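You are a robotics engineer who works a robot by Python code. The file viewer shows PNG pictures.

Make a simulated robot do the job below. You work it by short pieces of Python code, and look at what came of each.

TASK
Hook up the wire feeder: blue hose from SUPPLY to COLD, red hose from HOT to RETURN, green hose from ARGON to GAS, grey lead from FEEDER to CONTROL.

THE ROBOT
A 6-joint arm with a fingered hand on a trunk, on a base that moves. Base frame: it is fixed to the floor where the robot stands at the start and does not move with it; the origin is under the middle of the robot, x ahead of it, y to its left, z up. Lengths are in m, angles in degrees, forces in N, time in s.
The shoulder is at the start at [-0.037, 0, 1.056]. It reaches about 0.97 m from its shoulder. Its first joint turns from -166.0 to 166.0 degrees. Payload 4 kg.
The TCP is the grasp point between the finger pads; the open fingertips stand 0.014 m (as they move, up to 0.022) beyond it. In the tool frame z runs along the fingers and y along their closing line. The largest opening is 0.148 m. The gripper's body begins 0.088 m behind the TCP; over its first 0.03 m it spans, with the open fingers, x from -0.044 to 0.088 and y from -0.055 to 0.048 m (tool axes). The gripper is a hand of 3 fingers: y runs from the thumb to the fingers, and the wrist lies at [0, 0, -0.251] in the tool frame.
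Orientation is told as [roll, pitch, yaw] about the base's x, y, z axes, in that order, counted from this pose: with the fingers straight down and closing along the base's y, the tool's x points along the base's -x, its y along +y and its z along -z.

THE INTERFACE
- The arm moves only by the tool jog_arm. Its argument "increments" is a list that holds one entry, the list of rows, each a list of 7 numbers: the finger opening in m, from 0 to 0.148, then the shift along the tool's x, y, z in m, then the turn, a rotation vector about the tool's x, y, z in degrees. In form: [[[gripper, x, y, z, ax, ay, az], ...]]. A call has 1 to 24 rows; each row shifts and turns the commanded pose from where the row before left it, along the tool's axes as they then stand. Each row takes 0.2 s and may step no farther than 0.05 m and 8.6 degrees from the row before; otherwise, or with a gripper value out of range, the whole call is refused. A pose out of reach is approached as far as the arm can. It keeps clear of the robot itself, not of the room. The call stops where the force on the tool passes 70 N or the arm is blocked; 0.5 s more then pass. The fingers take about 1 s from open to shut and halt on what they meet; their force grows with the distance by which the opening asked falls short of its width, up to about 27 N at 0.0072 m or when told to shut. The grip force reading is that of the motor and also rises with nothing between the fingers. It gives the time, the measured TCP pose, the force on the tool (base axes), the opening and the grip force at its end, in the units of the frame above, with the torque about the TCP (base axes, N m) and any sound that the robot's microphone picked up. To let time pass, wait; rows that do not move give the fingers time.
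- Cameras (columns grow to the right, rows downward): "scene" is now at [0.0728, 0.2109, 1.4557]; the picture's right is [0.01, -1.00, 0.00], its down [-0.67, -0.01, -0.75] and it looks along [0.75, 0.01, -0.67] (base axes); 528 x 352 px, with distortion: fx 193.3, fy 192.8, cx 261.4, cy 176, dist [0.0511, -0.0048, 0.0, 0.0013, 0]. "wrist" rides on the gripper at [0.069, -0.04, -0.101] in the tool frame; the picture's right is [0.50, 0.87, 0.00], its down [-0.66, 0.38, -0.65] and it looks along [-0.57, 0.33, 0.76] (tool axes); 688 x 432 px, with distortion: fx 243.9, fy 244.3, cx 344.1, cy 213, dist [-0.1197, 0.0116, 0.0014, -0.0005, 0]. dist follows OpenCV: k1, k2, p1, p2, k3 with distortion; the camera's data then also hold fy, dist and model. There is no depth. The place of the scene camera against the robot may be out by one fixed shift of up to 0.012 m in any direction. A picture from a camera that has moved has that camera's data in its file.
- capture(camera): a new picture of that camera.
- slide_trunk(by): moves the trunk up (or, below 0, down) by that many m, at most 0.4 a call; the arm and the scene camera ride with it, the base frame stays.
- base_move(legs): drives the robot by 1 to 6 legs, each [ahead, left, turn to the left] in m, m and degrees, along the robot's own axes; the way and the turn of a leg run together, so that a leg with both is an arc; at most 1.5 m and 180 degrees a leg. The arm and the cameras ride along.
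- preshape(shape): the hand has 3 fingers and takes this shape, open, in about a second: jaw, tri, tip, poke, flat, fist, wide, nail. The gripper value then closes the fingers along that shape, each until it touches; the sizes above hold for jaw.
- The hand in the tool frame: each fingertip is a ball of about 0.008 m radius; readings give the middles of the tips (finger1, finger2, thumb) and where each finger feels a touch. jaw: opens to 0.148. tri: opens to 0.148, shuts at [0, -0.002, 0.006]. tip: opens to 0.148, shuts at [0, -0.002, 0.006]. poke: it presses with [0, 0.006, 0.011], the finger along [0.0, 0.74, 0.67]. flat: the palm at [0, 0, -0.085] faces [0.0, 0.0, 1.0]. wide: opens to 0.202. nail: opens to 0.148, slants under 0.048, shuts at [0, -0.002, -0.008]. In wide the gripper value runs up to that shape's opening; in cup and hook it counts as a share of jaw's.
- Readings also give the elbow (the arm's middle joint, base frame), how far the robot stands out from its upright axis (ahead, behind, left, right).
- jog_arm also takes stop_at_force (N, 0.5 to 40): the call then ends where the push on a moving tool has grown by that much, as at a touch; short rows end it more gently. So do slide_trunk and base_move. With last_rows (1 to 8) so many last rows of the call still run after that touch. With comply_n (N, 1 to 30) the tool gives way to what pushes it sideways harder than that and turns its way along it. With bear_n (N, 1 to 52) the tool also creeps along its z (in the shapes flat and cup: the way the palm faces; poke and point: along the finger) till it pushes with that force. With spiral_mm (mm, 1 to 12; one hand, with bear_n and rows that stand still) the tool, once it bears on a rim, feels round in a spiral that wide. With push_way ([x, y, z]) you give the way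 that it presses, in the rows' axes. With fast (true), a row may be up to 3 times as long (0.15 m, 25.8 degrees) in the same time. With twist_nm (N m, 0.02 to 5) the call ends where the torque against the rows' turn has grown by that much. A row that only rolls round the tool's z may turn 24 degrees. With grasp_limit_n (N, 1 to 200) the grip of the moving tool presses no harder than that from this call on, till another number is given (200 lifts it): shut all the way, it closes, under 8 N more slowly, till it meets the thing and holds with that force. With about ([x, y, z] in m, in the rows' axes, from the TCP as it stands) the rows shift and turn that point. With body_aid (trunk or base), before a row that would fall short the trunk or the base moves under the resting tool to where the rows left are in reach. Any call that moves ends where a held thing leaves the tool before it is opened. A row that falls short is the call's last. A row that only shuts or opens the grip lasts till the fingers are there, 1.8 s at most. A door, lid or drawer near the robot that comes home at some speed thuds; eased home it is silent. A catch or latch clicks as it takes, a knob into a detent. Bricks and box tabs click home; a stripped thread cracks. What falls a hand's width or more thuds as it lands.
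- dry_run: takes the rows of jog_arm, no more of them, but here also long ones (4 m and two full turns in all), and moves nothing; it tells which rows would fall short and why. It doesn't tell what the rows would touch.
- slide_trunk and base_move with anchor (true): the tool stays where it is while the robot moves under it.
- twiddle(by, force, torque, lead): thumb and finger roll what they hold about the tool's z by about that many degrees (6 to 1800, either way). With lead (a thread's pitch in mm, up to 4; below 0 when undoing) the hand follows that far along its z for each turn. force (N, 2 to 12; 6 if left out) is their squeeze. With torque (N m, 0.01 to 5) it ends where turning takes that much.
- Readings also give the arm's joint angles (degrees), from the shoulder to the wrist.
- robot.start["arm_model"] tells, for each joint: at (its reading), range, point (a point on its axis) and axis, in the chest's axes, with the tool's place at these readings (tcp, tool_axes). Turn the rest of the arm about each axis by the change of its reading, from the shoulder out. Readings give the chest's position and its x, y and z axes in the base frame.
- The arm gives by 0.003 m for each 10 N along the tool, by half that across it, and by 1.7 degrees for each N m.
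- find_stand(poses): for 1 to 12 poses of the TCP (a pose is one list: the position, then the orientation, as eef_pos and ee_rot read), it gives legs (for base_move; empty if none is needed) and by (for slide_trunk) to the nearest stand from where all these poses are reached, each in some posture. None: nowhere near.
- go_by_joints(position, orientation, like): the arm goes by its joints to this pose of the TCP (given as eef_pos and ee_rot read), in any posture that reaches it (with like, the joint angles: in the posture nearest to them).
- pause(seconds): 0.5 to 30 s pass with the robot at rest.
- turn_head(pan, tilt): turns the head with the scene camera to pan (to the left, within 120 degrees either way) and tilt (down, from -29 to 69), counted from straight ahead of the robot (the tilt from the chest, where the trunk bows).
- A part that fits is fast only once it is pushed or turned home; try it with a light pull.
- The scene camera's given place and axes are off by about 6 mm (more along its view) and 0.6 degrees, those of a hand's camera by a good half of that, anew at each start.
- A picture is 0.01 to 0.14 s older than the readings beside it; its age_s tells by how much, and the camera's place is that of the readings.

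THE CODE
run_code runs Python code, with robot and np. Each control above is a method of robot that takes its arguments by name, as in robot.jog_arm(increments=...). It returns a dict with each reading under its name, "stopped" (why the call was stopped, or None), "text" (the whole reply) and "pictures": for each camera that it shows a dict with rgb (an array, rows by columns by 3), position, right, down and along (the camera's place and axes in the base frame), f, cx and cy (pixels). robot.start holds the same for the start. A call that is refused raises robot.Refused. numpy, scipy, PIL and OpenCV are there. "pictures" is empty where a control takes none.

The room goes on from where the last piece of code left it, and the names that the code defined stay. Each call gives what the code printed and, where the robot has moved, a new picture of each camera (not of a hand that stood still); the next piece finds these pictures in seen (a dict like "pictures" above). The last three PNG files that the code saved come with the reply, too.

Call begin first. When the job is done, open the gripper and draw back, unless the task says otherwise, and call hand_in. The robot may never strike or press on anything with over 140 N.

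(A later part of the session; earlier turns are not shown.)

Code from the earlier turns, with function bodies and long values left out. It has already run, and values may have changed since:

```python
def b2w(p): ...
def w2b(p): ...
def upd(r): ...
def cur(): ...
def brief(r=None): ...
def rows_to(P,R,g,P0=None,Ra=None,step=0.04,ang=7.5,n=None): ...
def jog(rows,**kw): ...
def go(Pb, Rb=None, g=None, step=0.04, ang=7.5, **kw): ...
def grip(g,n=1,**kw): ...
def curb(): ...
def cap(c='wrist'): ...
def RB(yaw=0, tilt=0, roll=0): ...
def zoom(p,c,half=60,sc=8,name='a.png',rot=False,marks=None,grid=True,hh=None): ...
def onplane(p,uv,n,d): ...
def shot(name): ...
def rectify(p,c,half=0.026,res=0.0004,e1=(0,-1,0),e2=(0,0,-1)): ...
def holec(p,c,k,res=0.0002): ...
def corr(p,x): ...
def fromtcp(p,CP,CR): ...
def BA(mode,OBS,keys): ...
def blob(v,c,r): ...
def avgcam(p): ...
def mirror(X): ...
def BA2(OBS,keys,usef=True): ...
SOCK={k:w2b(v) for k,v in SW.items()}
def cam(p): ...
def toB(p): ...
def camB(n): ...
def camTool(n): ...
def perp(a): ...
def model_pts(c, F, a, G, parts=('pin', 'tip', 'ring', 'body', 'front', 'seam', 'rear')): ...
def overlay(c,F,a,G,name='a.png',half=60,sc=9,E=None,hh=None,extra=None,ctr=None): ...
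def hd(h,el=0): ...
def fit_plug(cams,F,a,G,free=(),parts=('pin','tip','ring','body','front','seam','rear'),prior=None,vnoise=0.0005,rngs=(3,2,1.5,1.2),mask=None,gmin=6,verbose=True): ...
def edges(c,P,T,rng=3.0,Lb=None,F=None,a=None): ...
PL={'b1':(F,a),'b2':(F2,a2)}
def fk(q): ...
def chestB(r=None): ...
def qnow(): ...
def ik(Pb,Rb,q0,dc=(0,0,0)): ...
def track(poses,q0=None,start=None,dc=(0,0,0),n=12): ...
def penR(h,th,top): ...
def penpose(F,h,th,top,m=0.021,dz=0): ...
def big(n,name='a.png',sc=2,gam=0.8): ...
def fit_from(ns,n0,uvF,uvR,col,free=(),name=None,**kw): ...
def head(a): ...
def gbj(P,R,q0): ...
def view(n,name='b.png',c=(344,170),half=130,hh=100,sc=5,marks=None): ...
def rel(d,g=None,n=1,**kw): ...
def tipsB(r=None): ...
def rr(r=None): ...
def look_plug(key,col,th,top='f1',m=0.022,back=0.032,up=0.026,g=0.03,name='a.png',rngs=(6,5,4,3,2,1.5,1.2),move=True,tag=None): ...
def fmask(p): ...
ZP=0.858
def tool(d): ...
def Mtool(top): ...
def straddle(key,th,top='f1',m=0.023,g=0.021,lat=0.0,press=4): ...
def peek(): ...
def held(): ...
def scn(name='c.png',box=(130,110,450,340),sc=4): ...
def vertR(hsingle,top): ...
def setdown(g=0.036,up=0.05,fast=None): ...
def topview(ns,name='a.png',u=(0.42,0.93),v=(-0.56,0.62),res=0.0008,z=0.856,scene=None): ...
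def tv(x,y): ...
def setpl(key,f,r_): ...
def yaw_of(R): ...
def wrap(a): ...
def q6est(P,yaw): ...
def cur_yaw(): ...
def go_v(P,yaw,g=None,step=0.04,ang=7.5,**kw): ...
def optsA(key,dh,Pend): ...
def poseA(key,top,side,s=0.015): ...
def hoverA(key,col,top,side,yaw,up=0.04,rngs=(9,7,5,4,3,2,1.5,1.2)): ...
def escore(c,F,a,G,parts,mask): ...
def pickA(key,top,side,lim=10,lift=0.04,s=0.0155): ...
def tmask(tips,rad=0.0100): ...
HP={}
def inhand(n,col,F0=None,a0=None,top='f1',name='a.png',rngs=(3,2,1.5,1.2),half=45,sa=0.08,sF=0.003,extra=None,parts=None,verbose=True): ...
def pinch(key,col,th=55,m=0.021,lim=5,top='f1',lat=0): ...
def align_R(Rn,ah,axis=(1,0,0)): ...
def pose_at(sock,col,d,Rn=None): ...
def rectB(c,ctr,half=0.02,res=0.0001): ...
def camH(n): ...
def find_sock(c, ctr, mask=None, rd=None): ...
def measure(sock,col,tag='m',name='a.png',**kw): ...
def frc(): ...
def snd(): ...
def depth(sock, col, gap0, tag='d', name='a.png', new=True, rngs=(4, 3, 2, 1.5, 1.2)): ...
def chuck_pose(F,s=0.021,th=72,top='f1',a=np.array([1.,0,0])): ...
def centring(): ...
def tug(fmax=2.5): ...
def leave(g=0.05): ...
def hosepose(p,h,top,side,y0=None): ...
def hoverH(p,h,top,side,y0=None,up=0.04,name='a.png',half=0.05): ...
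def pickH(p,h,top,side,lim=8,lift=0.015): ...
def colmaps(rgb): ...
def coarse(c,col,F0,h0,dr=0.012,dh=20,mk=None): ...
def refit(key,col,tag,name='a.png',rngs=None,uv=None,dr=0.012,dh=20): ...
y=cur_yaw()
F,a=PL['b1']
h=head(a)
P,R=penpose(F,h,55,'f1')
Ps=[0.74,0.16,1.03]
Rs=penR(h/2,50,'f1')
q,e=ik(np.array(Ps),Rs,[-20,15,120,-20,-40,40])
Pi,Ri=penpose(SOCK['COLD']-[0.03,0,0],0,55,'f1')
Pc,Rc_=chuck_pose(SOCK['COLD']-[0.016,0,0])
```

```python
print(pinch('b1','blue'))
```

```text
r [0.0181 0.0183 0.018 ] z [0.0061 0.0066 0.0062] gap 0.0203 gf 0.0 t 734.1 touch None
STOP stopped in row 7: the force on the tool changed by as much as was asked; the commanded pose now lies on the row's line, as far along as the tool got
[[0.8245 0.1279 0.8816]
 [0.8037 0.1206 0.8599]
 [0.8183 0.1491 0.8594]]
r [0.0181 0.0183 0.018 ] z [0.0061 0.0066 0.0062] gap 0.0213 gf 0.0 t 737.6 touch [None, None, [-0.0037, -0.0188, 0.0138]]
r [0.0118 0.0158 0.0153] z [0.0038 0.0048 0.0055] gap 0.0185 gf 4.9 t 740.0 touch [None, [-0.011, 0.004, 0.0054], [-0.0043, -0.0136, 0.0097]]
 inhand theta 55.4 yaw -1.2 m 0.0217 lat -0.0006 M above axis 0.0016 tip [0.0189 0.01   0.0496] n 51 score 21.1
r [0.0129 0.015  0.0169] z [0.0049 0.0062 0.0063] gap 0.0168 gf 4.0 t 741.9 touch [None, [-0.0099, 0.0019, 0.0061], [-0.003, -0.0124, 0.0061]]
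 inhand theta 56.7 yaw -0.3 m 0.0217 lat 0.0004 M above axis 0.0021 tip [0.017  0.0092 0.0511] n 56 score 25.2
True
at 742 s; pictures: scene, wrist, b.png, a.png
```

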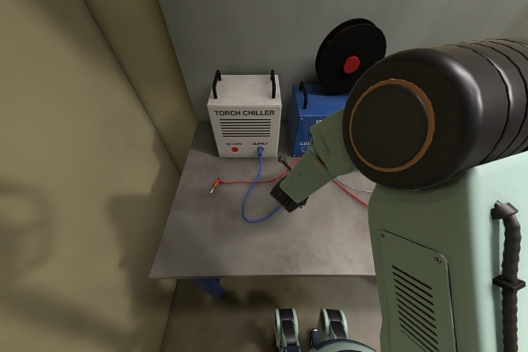

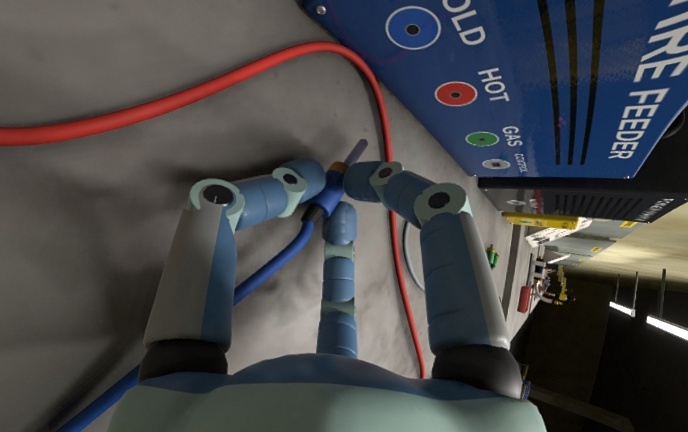

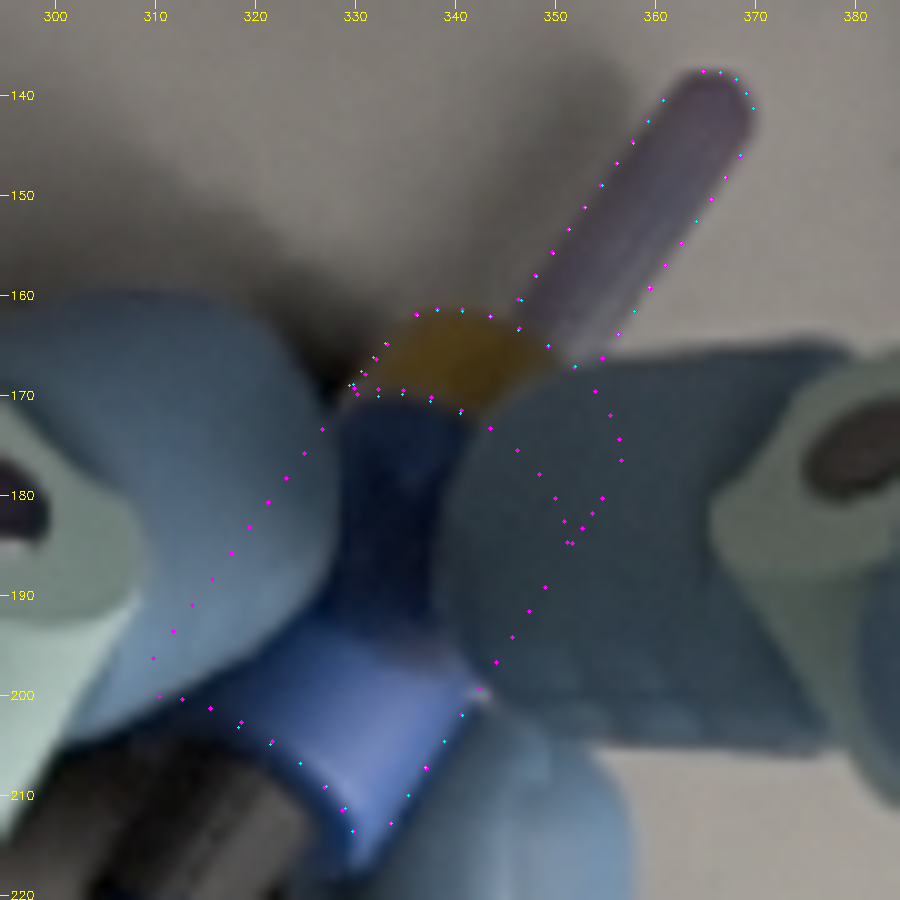

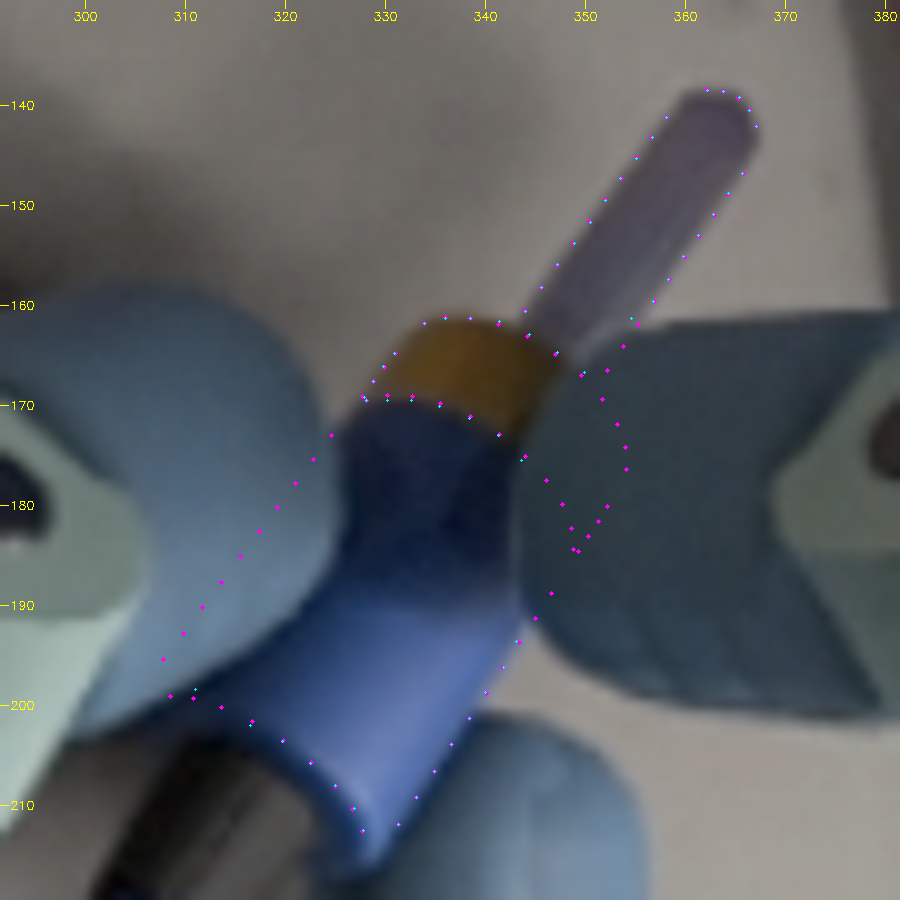

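```python
P,R=pose_at('COLD','blue',0.018)
r=go(P,R,step=0.008,ang=2.5); print(rr())
d,aw=measure('COLD','blue')
```

```text
r [0.0129 0.015  0.0169] z [0.0049 0.0062 0.0063] gap 0.0173 gf 2.9 t 744.8 touch [None, [-0.0111, 0.0024, 0.0056], [-0.0031, -0.0121, 0.006]]
 inhand theta 54.6 yaw -2.2 m 0.022 lat 0.0003 M above axis 0.0029 tip [0.0186 0.0087 0.0508] n 41 score 17.0
 hole [0.9164 0.1267 0.9   ] rd 0.01443 n 43 | hole-tip [ 0.0175 -0.0007 -0.0008] axis yaw 2.1 el 1.8 F [-0.   0.4 -0.3] gf 2.9
at 745 s; pictures: scene, wrist, a.png
```

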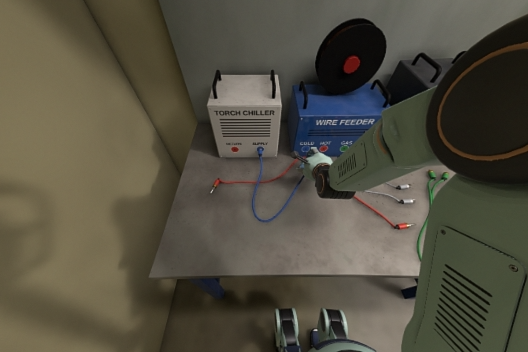

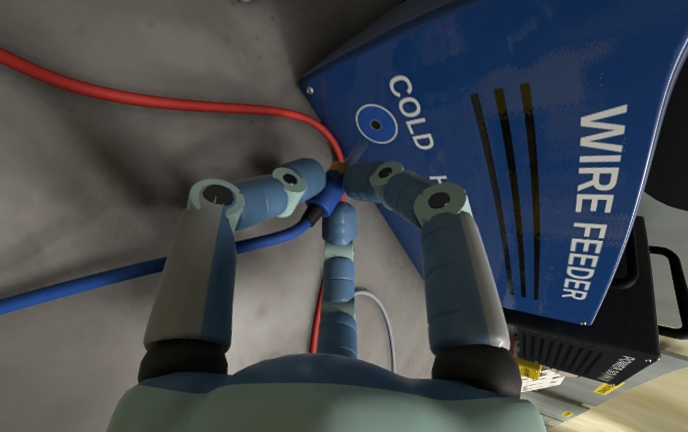

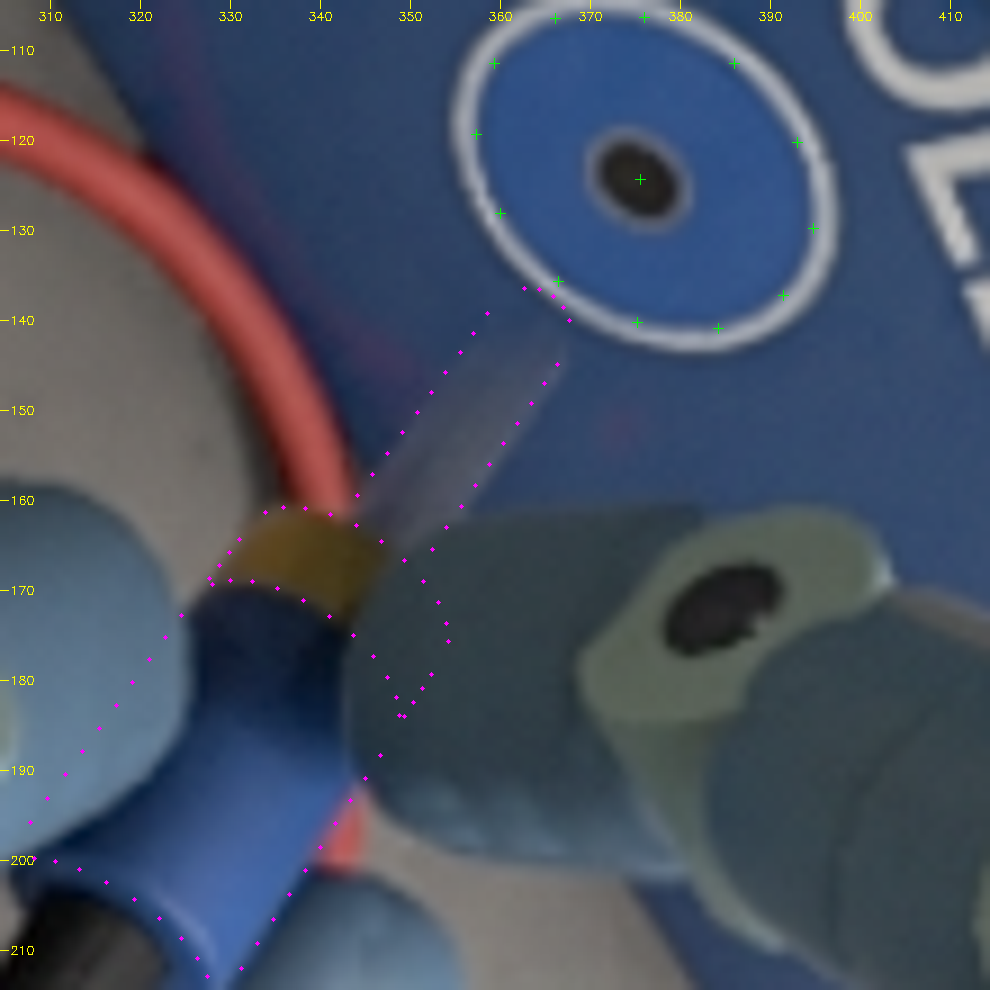

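```python
r=rel([0.0145,0.0,0.0],n=4,stop_at_force=3); print(rr())
d,aw=measure('COLD','blue')
```

```text
r [0.0129 0.015  0.0169] z [0.0049 0.0062 0.0063] gap 0.0173 gf 3.0 t 746.5 touch [None, [-0.011, 0.0024, 0.006], [-0.0026, -0.0122, 0.0067]]
 inhand theta 56.9 yaw -0.1 m 0.0217 lat 0.0006 M above axis 0.0023 tip [0.0165 0.0093 0.0512] n 44 score 15.0
 hole [0.9164 0.1268 0.9003] rd 0.01441 n 40 | hole-tip [0.0041 0.0008 0.0007] axis yaw -0.1 el -0.5 F [ 0.1 -0.3 -0.5] gf 2.8
at 747 s; pictures: scene, wrist, a.png
```

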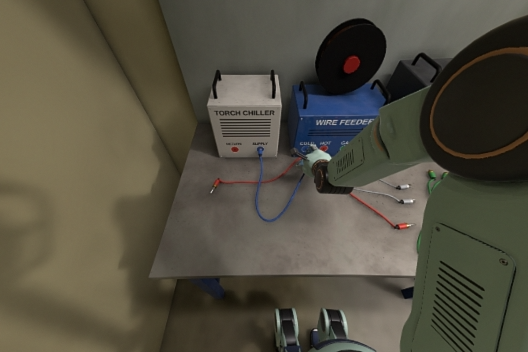

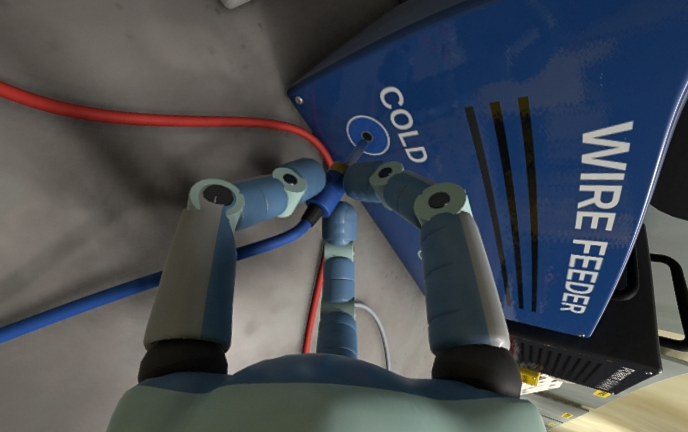

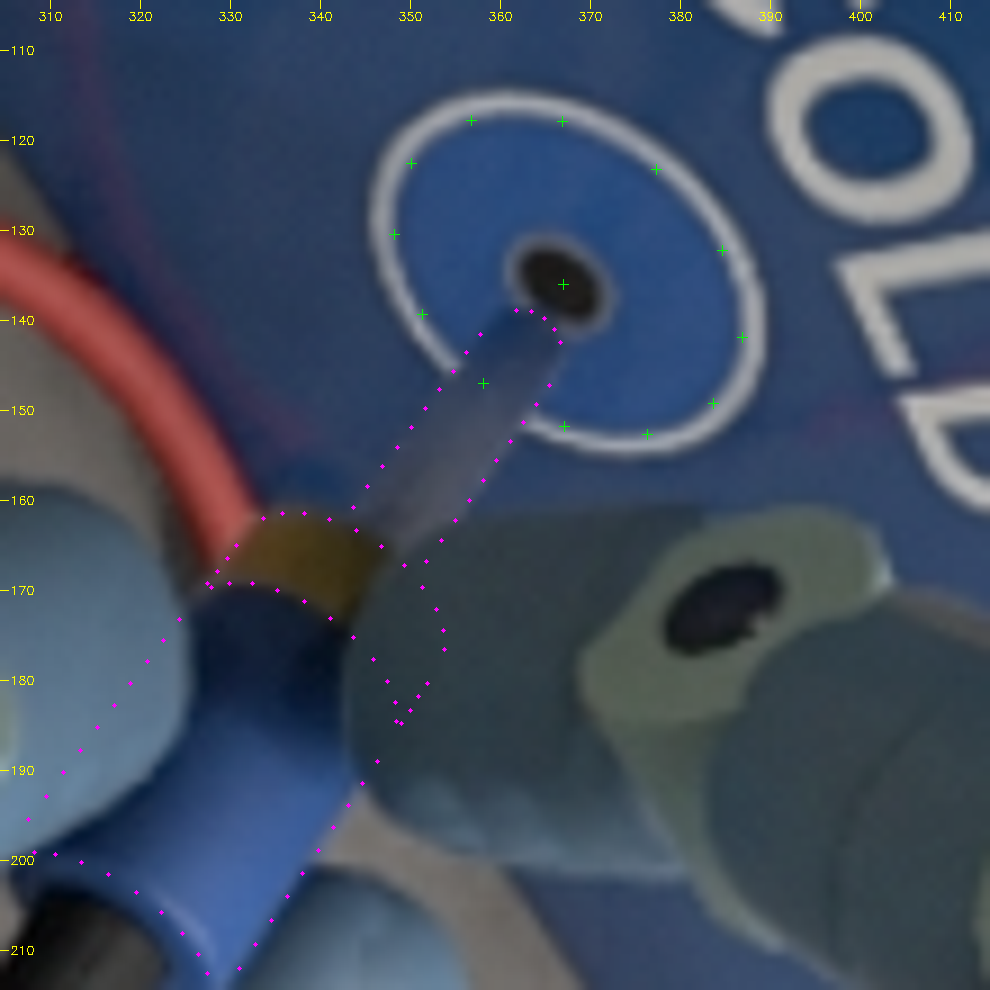

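```python
r=rel([0.002,0.0005,0.0004],n=2,stop_at_force=3)
for i in range(2):
    r=rel([0.004,0.0,0.0],n=4,stop_at_force=3); print(curb()[0].round(4),frc(),r['gripper_force'],r['stopped'],snd())
    if r['stopped'] or frc()[0]<-2: break
d,aw=measure('COLD','blue')
```

```text
[0.866  0.1254 0.911 ] [ 0.4  0.1 -1.1] 2.6 None []
[0.8701 0.1257 0.9128] [ 0.4  0.  -0.7] 3.1 None []
 inhand theta 58.2 yaw 0.7 m 0.0215 lat 0.0007 M above axis 0.0021 tip [0.0155 0.0092 0.0516] n 45 score 14.2
 hole [0.9164 0.126  0.9001] rd 0.01435 n 33 | hole-tip [-0.0061  0.0006  0.0015] axis yaw -0.9 el -1.8 F [0.2 0.1 0.1] gf 3.3
at 751 s; pictures: scene, wrist, a.png
```

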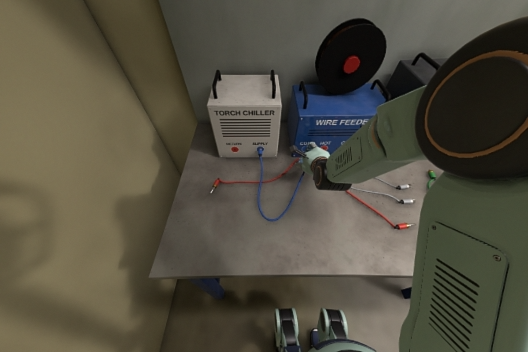

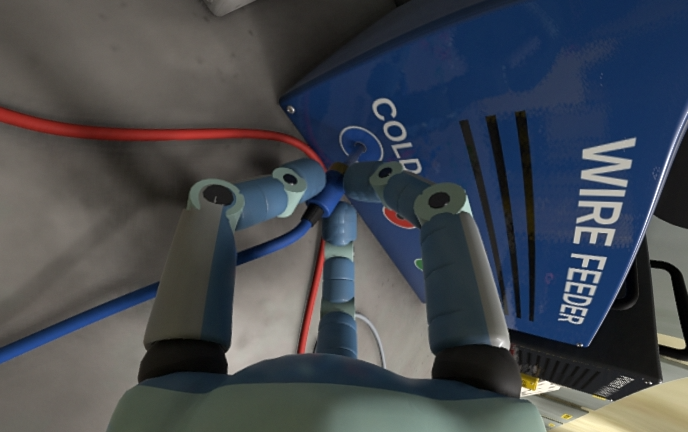

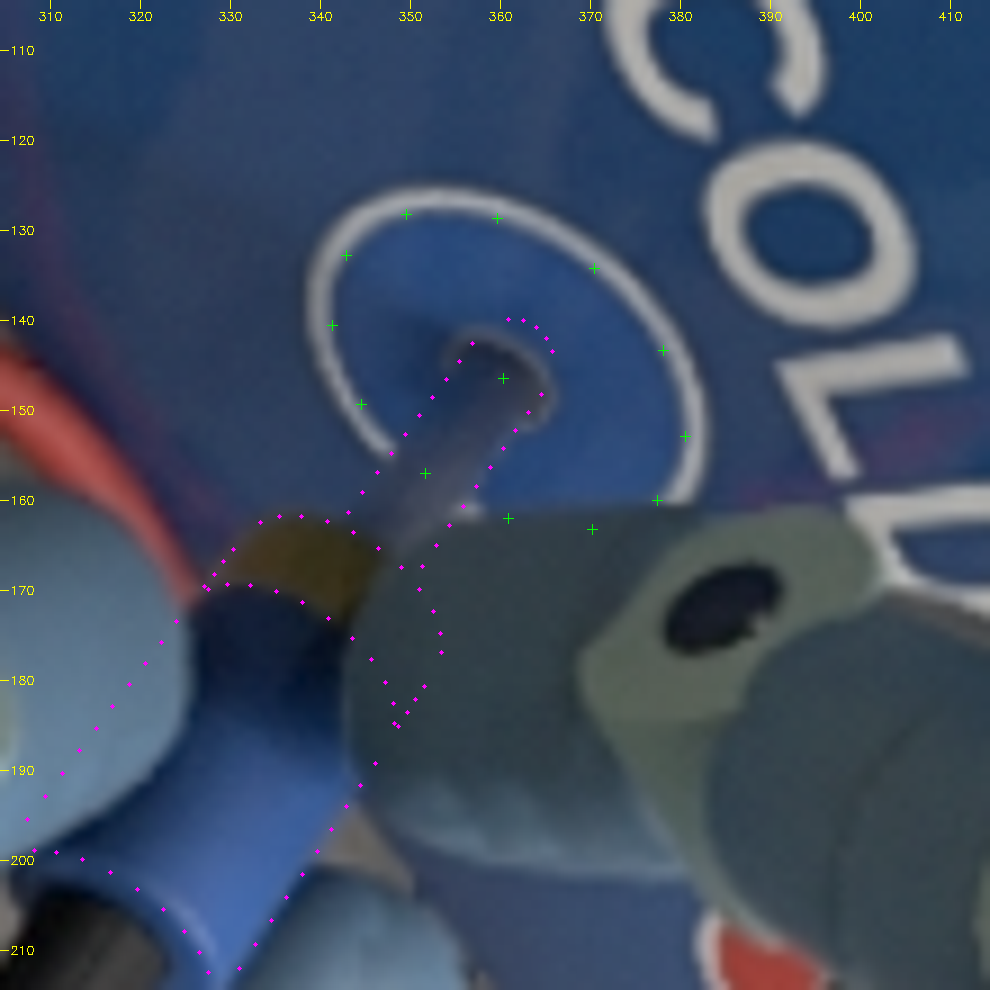

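```python
def push_weak(n=4,st=0.004):
    for i in range(n):
        r=rel([st,0.0,0.0],n=4,stop_at_force=5); print(curb()[0].round(4),frc(),r['gripper_force'],r['stopped'],snd())
        if r['stopped'] or frc()[0]<-3: break
def regrip(sock,col,gap0=0.016,s=0.021,th=72):
    r=rel([-0.001,0,0],n=1); r=grip(0.026,4); r=upd(robot.pause(seconds=0.8)); print(rr(),frc())
    gp=depth(sock,col,gap0,name='b.png')
    P,R=chuck_pose(HP['Hs']-[gp,0,0.0003],s=s,th=th)
    r=grip(0.034,2); r=go(P,R,step=0.004,ang=2.5,stop_at_force=4); print(r['stopped'],frc(),rr())
    gp=depth(sock,col,gp); centring(); return gp
push_weak(); regrip('COLD','blue')
```

```text
[0.8732 0.128  0.913 ] [-0.3 -0.1  0.1] 3.3 None []
[0.8784 0.1268 0.9127] [-3.3  0.1 -0.2] 4.7 None []
r [0.0209 0.0213 0.0209] z [0.0059 0.0057 0.0056] gap 0.0260 gf 0.1 t 756.1 touch None [-0.4 -0.6  0.5]
 hole [0.9164 0.128  0.9009] n 25 gap 0.0198 F [0.8966 0.1286 0.9007] yaw -1.3 el -0.3 score 19.8
None [ 0.2 -0.2 -0.2] r [0.0261 0.0243 0.0253] z [0.0059 0.0057 0.005 ] gap 0.0340 gf 0.0 t 759.3 touch None
 hole [0.9164 0.1268 0.8997] n 27 gap 0.0204 F [0.8961 0.1274 0.8993] yaw -1.1 el 0.3 score 17.5
 tips s [0.0125 0.0243 0.0261] rad [0.0254 0.0254 0.0228] centre off [-0.     -0.0016  0.001 ]
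at 760 s; pictures: scene, wrist, b.png, a.png
```

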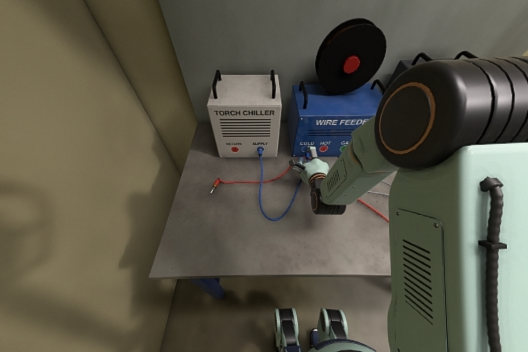

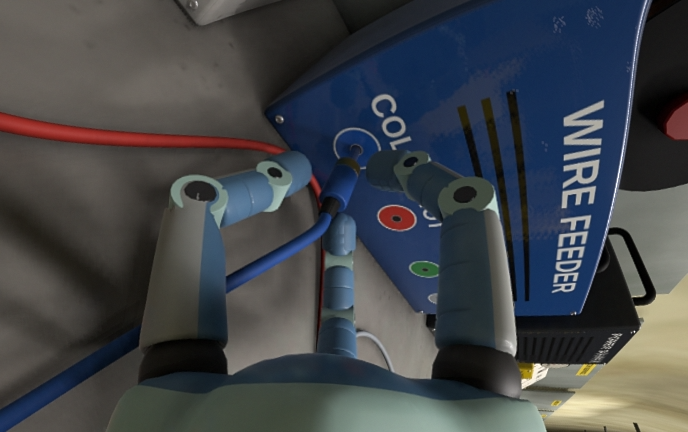

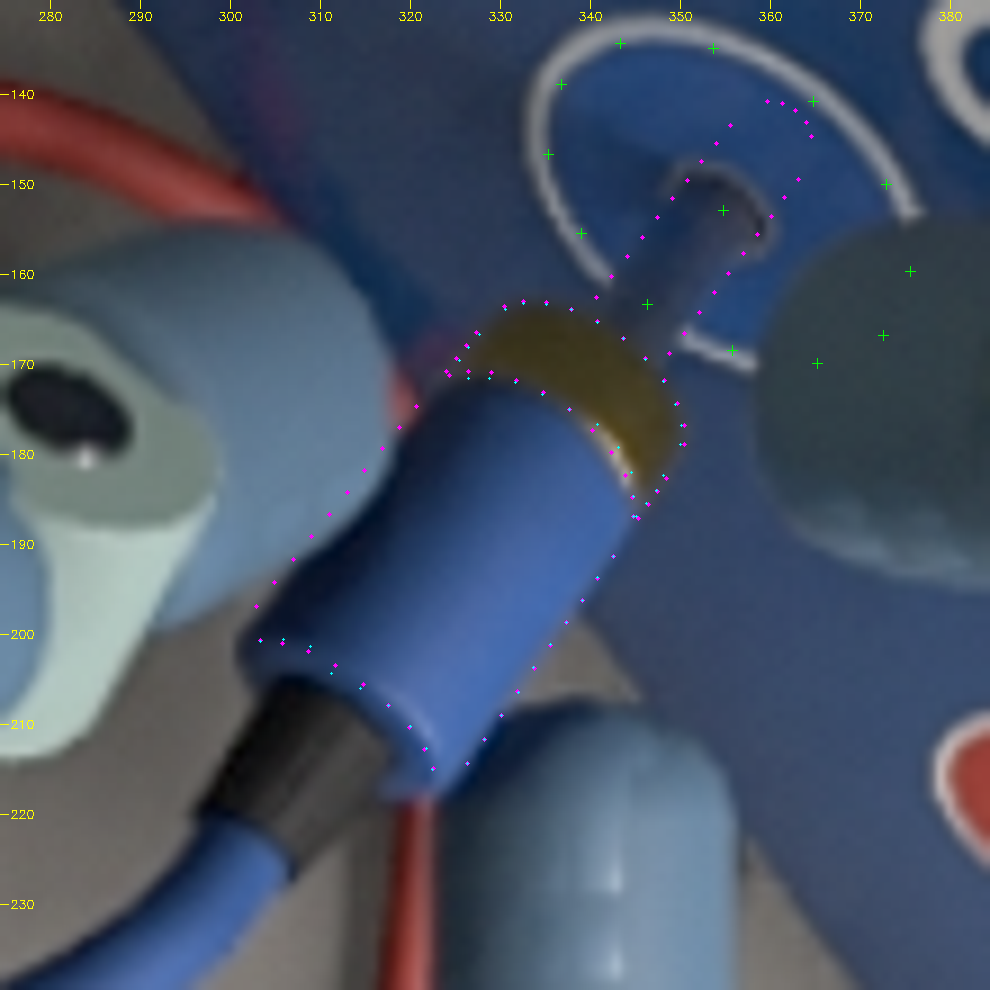

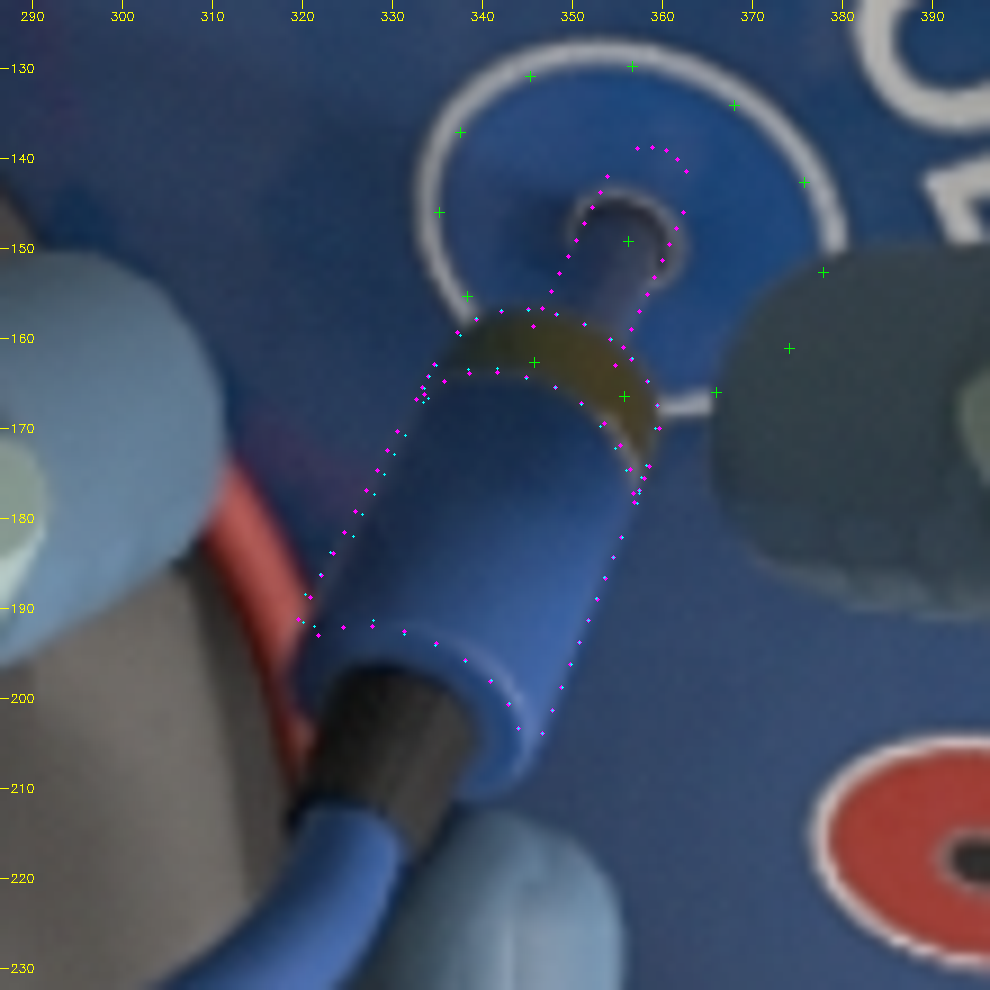

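```python
def push_home(n=12,fmax=20,st=0.003,lim=15,close=True):
    if close: r=grip(0.0,3,grasp_limit_n=lim); r=upd(robot.pause(seconds=0.6)); print(rr(),frc())
    got=False
    for i in range(n):
        r=rel([st,0.0,0.0],n=3,stop_at_force=15); print(curb()[0].round(4),frc(),r['gripper_force'],r['stopped'],snd())
        if got: break
        got=bool(snd())
        if r['stopped'] or frc()[0]<-fmax: break
    return got
r=rel([0.001,0.0007,0],n=1)
got=push_home()
if got:
    tug(); r=grip(0.036,4); gp=depth('COLD','blue',0.001)
```

```text
r [0.0124 0.0158 0.0123] z [0.0055 0.0055 0.0054] gap 0.0120 gf 11.0 t 762.8 touch [[0.0069, 0.0035, 0.0066], [-0.0076, 0.0047, 0.0053], [-0.0001, -0.0072, 0.0055]] [ 0.9 -0.8 -0.3]
[0.8715 0.128  0.9025] [-3.8  0.3 -0.4] 15.0 None []
[0.8763 0.1274 0.9019] [-3.4  1.3  0.6] 14.9 None []
[0.8781 0.1287 0.9003] [-4.6  0.1  0.3] 15.4 None []
[0.8792 0.128  0.9015] [-9.6  0.6  0.9] 14.6 None []
[0.8817 0.1274 0.903 ] [-13.4   0.2   0.3] 15.0 None []
[0.8861 0.1283 0.9034] [-10.7   0.3   0.9] 15.5 None []
[0.888  0.128  0.9013] [-11.7   1.4   2.8] 15.0 None []
[0.891  0.1279 0.9025] [-10.4   1.1   0.2] 15.5 None [('heard', 'snap')]
[0.8912 0.1295 0.9036] [-17.2   0.3   1.4] 14.9 None []
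  tug [0.8908 0.1295 0.9036] [-9.9  0.3  0.7] []
  tug [0.8915 0.1273 0.9033] [-2.1  1.8 -0.5] []
  tug [0.8914 0.1272 0.9035] [-0.4  2.7 -1.8] []
  tug [0.8909 0.1272 0.9036] [ 4.6  2.3 -0.4] []
 hole [0.9164 0.1272 0.9   ] n 25 gap 0.0 F [0.9164 0.1271 0.9001] yaw 0.8 el 0.0 score 14.8
at 780 s; pictures: scene, wrist, a.png
```

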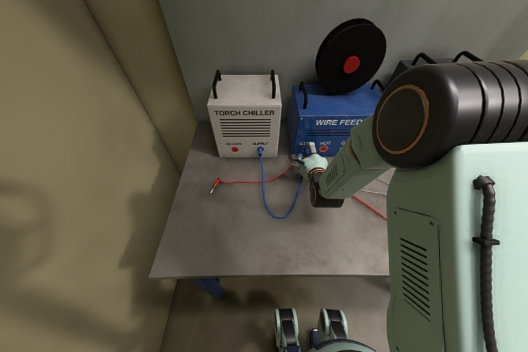

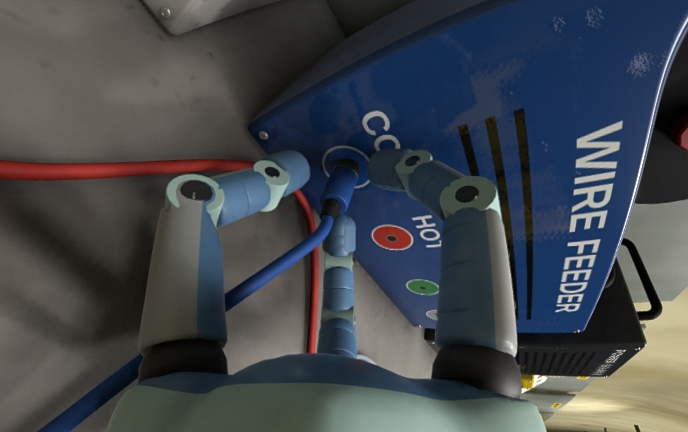

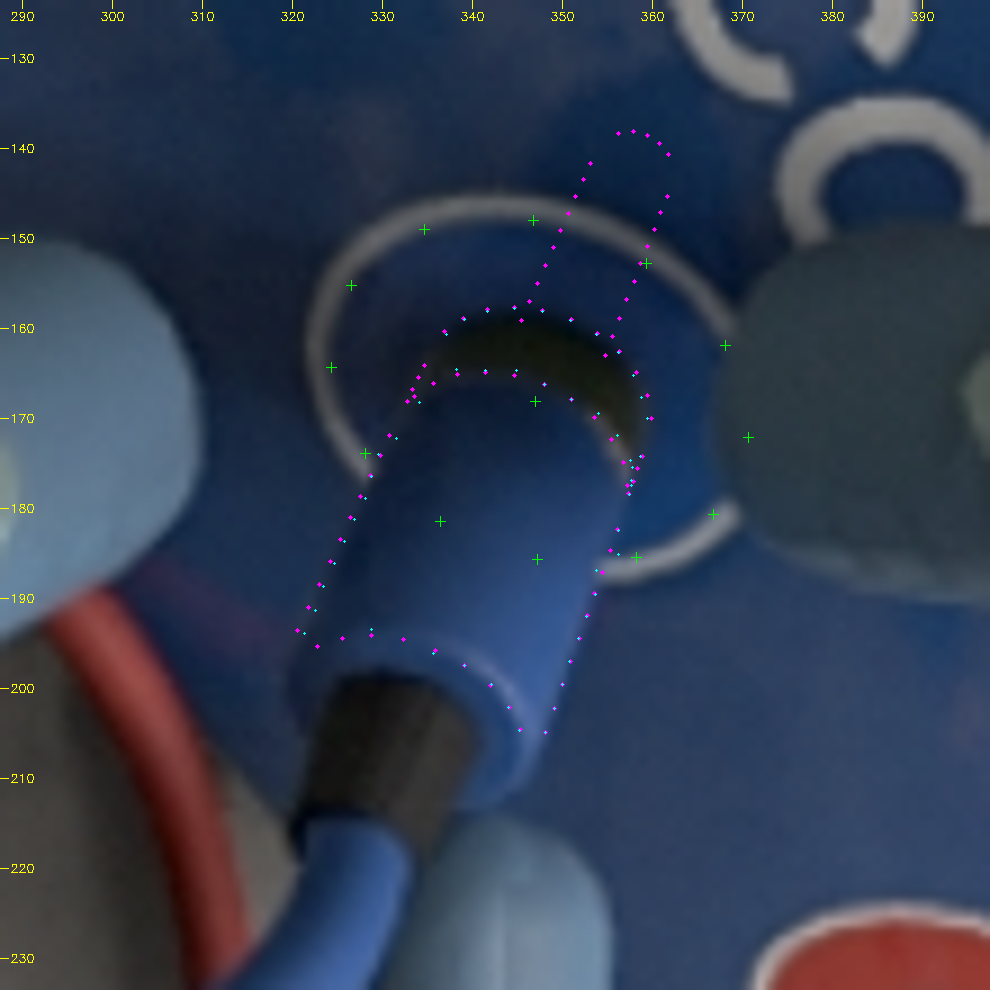

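```python
def to_vert(v=0.12):
    P=curb()[0]; r=go([0.72,P[1],1.05],penR(0,50,'f1'),g=0.1,step=0.04)
    gbj([0.68,v,1.05],RB(-30,0),[-10,5,110,0,60,-60])
r=leave()
if not r['stopped']:
    to_vert()
    r=go_v([0.66,0.33,0.99],-30,g=0.148); shot('t1')
    r=go_v([0.62,0.12,0.99],-30,g=0.148); shot('t2')
    r=go_v([0.64,-0.08,0.99],-30,g=0.148); shot('t3')
    topview(['t1','t2','t3'])
```

```text
None [-1.2  1.   0.7]
ik [ -3.  -1. 108.  -1.  64. -57.] 3.4965478183400873e-08
t 787.2 posB [0.6796 0.1187 1.051 ] rpy [0.2, -0.1, -17.9] F_B [ 0.4 -0.3 -0.2] T_B [ 0.01 -0.01  0.03] gap 0.0978 gf 0.0 stop None
[-3.3, -1.5, 0.0, 107.6, -0.5, 63.5, -57.5]
at 794 s; pictures: scene, wrist, a.png
```

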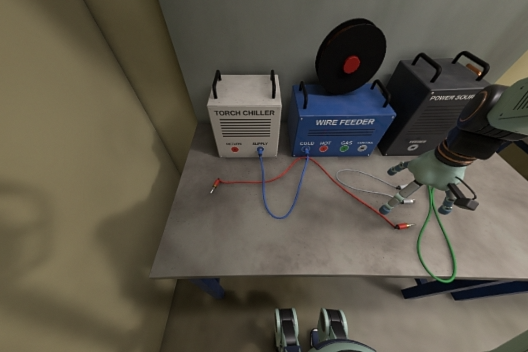

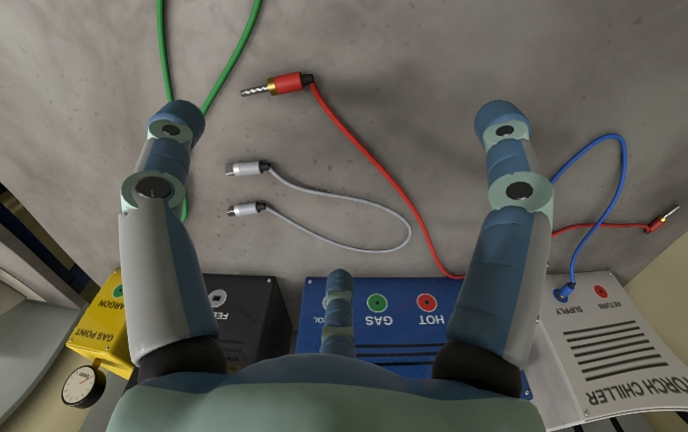

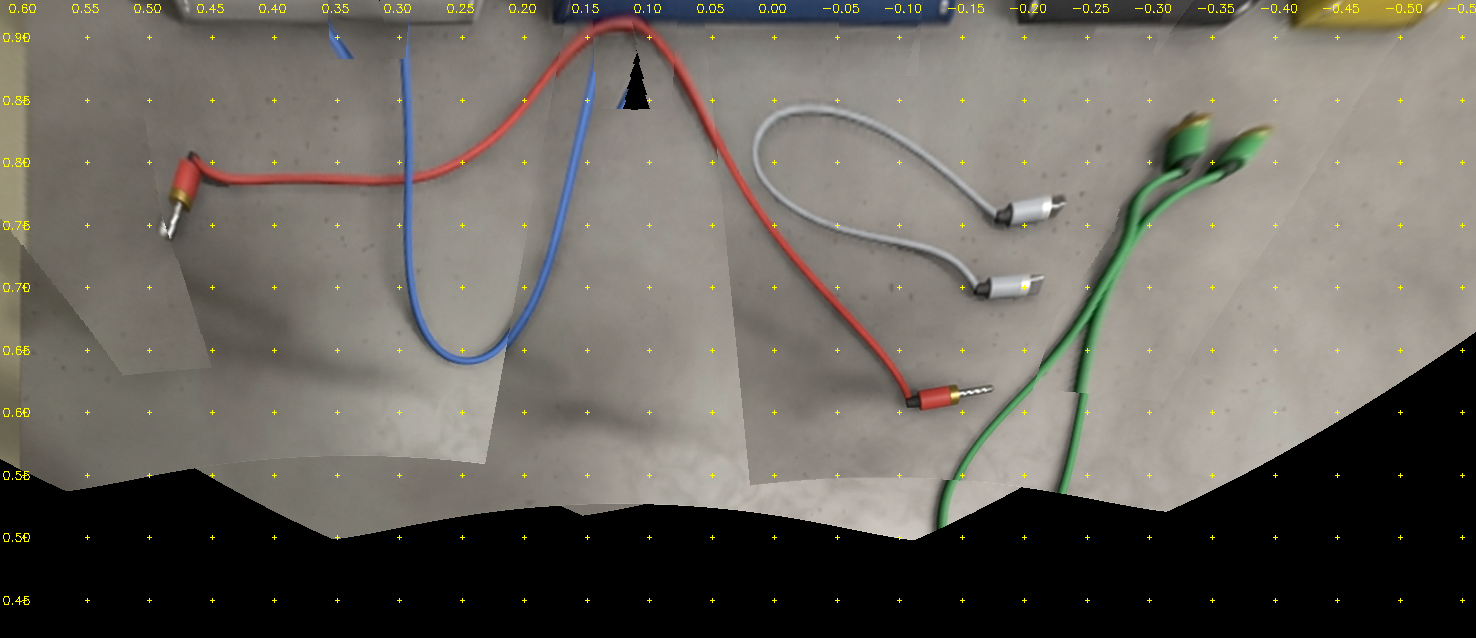

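```python
setpl('r2',(179,205),(189,160)); print(optsA('r2',90,[0.53,0.1]))
r=go_v([0.77,0.45,0.97],-30,g=0.1,step=0.04); shot('t1'); refit('r2','red','t1',name='b.png')
topview(['t1'],u=(0.70,0.88),v=(0.33,0.56),res=0.0003)
```

```text
r2 [0.766  0.4768 0.858 ] 167
[('th', -1, -193, array([138.,  11.])), ('f1', -1, -73, array([  18., -109.])), ('f2', 1, -133, array([ 78., -49.]))]
 coarse 75.3 [0.7653 0.4748 0.858 ] 163
r2 F [0.7666 0.4742 0.8579] head 162.2 score 16.1
at 797 s; pictures: scene, wrist, b.png, a.png
```

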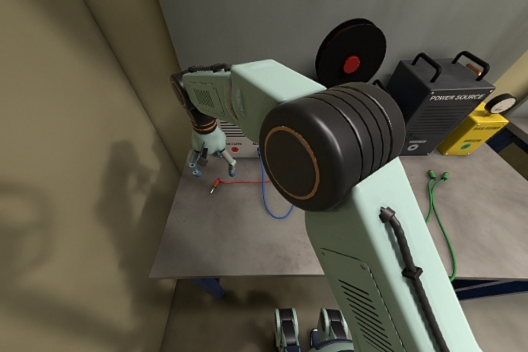

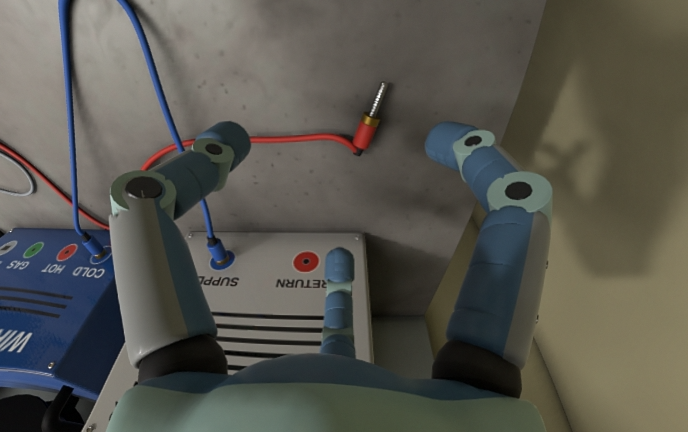

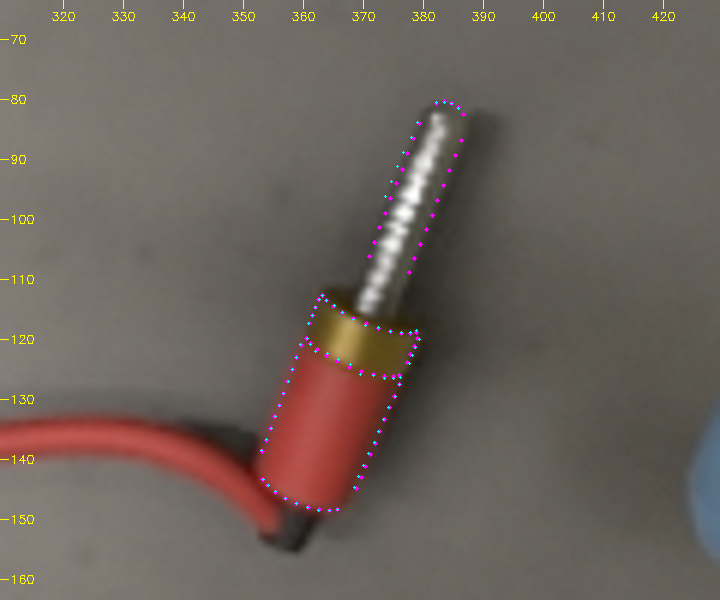

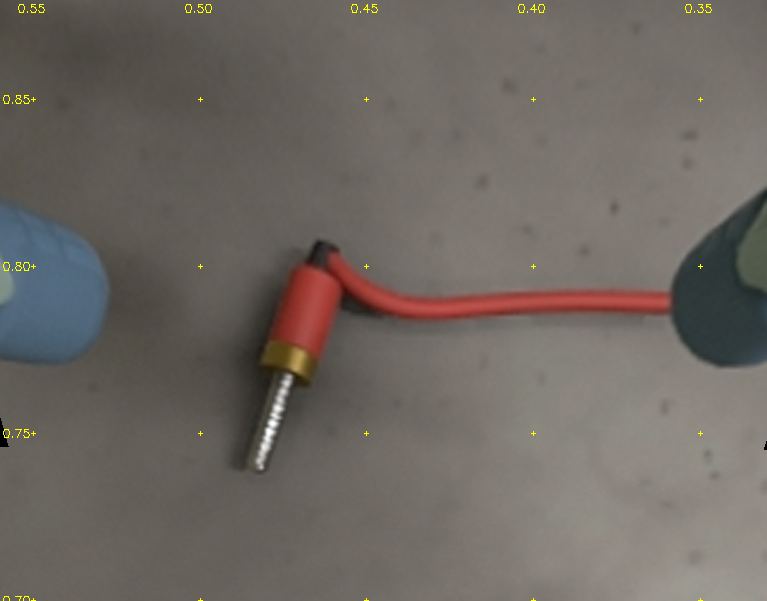

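```python
hoverA('r2','red','th',1,-18)
y=cur_yaw(); print(y)
track([([0.66,0.44,0.875],RB(y+10,0)),([0.56,0.3,0.875],RB(y+40,0)),([0.555,0.12,0.875],RB(y+60,0)),([0.56,-0.03,0.88],RB(y+60,0)),([0.66,0.0,1.15],RB(y+30,0)),([0.66,0.02,1.28],RB(y,0)),([0.56,0.4,1.28],RB(y-80,0)),([0.8,0.42,0.87],RB(y-162,0))])
```

```text
coarse 80.9 [0.7666 0.4752 0.858 ] 162
r2 F [0.7672 0.4749 0.8578] head 162.2 score 15.6
-18.170698142688565
q [-42.  28.  98.  -9.  46. -35.] margin [122.  77.  49. 155.  51. 137.] min|q5| 46 err 0.0 elbow [0.47 0.24 1.34] wrist [0.66 0.44 1.13]
q [-35.   9. 131. -11.  32. -68.] margin [122.  92.  16. 153.  70. 104.] min|q5| 32 err 0.0 elbow [0.4  0.16 1.4 ] wrist [0.56 0.3  1.13]
q [  -4.    1.  142.   -2.   27. -127.] margin [131.  85.   5. 153.  84.  45.] min|q5| 27 err 0.0 elbow [0.37 0.11 1.42] wrist [0.56 0.12 1.13]
q [  24.    4.  137.    8.   30. -164.] margin [140.  85.   5. 156.  85.   8.] min|q5| 27 err 0.0 elbow [0.38 0.08 1.41] wrist [ 0.56 -0.03  1.13]
q [  16.   -5.   96.    3.   80. -119.] margin [140.  77.  13. 157.  35.  13.] min|q5| 35 err 0.0 elbow [0.33 0.1  1.43] wrist [0.66 0.   1.4 ]
q [ 14.  -4.  72.   3. 102. -86.] margin [148.  78.  53. 161.  13.  56.] min|q5| 81 err 0.0 elbow [0.34 0.1  1.42] wrist [0.66 0.02 1.53]
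q [-55.   2.  69.  -9. 103.  60.] margin [109.  74.  67. 155.  12.  98.] min|q5| 100 err 0.0 elbow [0.35 0.14 1.42] wrist [0.56 0.4  1.53]
q [-32.  41.  71.  -6.  59. 124.] margin [112.  77.  63. 156.  18.  48.] min|q5| 59 err 0.0 elbow [0.54 0.25 1.27] wrist [0.8  0.42 1.12]
at 799 s; pictures: scene, wrist, a.png
```

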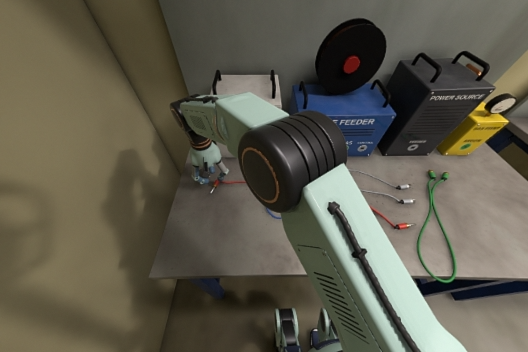

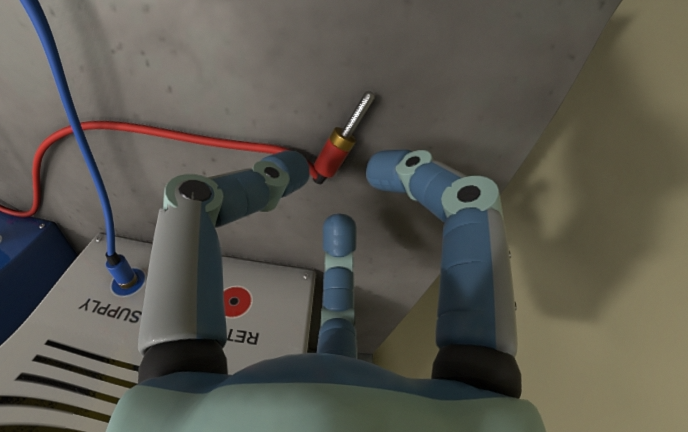

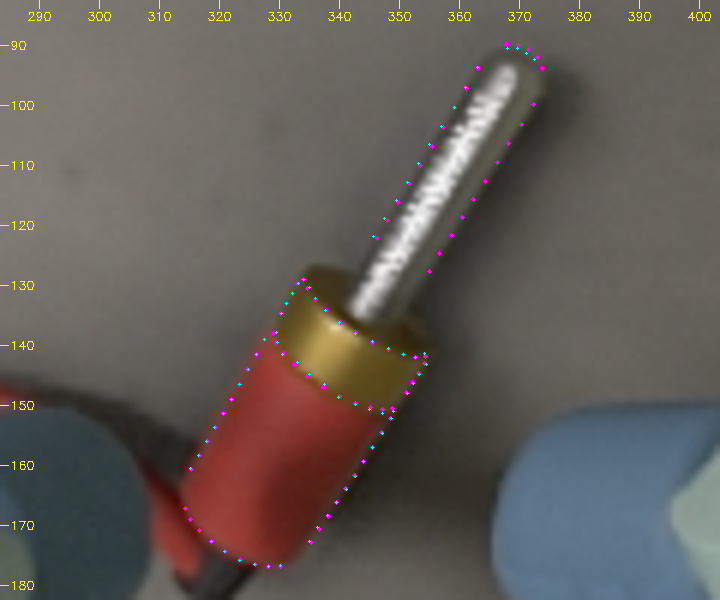

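```python
ok=pickA('r2','th',1,lift=0.014); y=cur_yaw(); print(ok,y)
if ok:
    for P_,dy in(([0.66,0.45,0.877],-10),([0.565,0.32,0.877],-5),([0.555,0.17,0.877],15)):
        r=go_v(P_,y+dy,step=0.012,ang=5,stop_at_force=None) if False else go_v(P_,y+dy,step=0.012,ang=5); print(rr(),frc())
        if not held(): break
```

```text
STOP stopped in row 7: the force on the tool changed by as much as was asked; the commanded pose now lies on the row's line, as far along as the tool got
[0.8595 0.8591 0.8599] r [0.0262 0.0261 0.0259] z [0.0062 0.0065 0.0057] gap 0.0358 gf 0.1 t 802.5 touch [None, [-0.0216, 0.0114, 0.0146], None]
r [0.0105 0.0107 0.0191] z [0.0034 0.0026 0.0064] gap 0.0197 gf 9.9 t 804.8 touch [[0.0088, 0.0019, 0.0048], [-0.0092, 0.0013, 0.0047], [-0.0004, -0.0152, 0.0068]]
r [0.0107 0.0115 0.0201] z [0.0024 0.0031 0.0059] gap 0.0208 gf 9.8 t 806.5 touch [[0.0093, 0.0009, 0.0052], [-0.0085, 0.0014, 0.0043], [-0.0003, -0.0145, 0.0054]]
r [0.0107 0.0115 0.0201] z [0.0024 0.0031 0.0059] gap 0.0208 gf 9.6 t 807.5 touch [[0.0084, 0.0006, 0.0044], [-0.0087, 0.0015, 0.0047], [-0.0003, -0.0146, 0.0056]]
True -17.570174533013812
r [0.0107 0.0115 0.0201] z [0.0024 0.0031 0.0059] gap 0.0208 gf 9.8 t 810.2 touch [[0.0092, 0.0013, 0.0048], [-0.0097, 0.0, 0.0038], [-0.0003, -0.0151, 0.0063]] [-0.5 -0.3 -0.1]
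r [0.0107 0.0115 0.0201] z [0.0024 0.0031 0.0059] gap 0.0208 gf 9.6 t 813.4 touch [[0.0096, 0.0004, 0.0051], [-0.0105, -0.0006, 0.0044], [0.0006, -0.015, 0.0063]] [-0.7 -0.3 -0.8]
r [0.0102 0.0101 0.0198] z [0.0018 0.0015 0.0057] gap 0.0208 gf 10.3 t 816.5 touch [[0.0065, 0.0023, 0.0043], [-0.0058, 0.0025, 0.0042], [0.0002, -0.0139, 0.006]] [ 0.2 -1.2 -0.3]
at 817 s; pictures: scene, wrist
```

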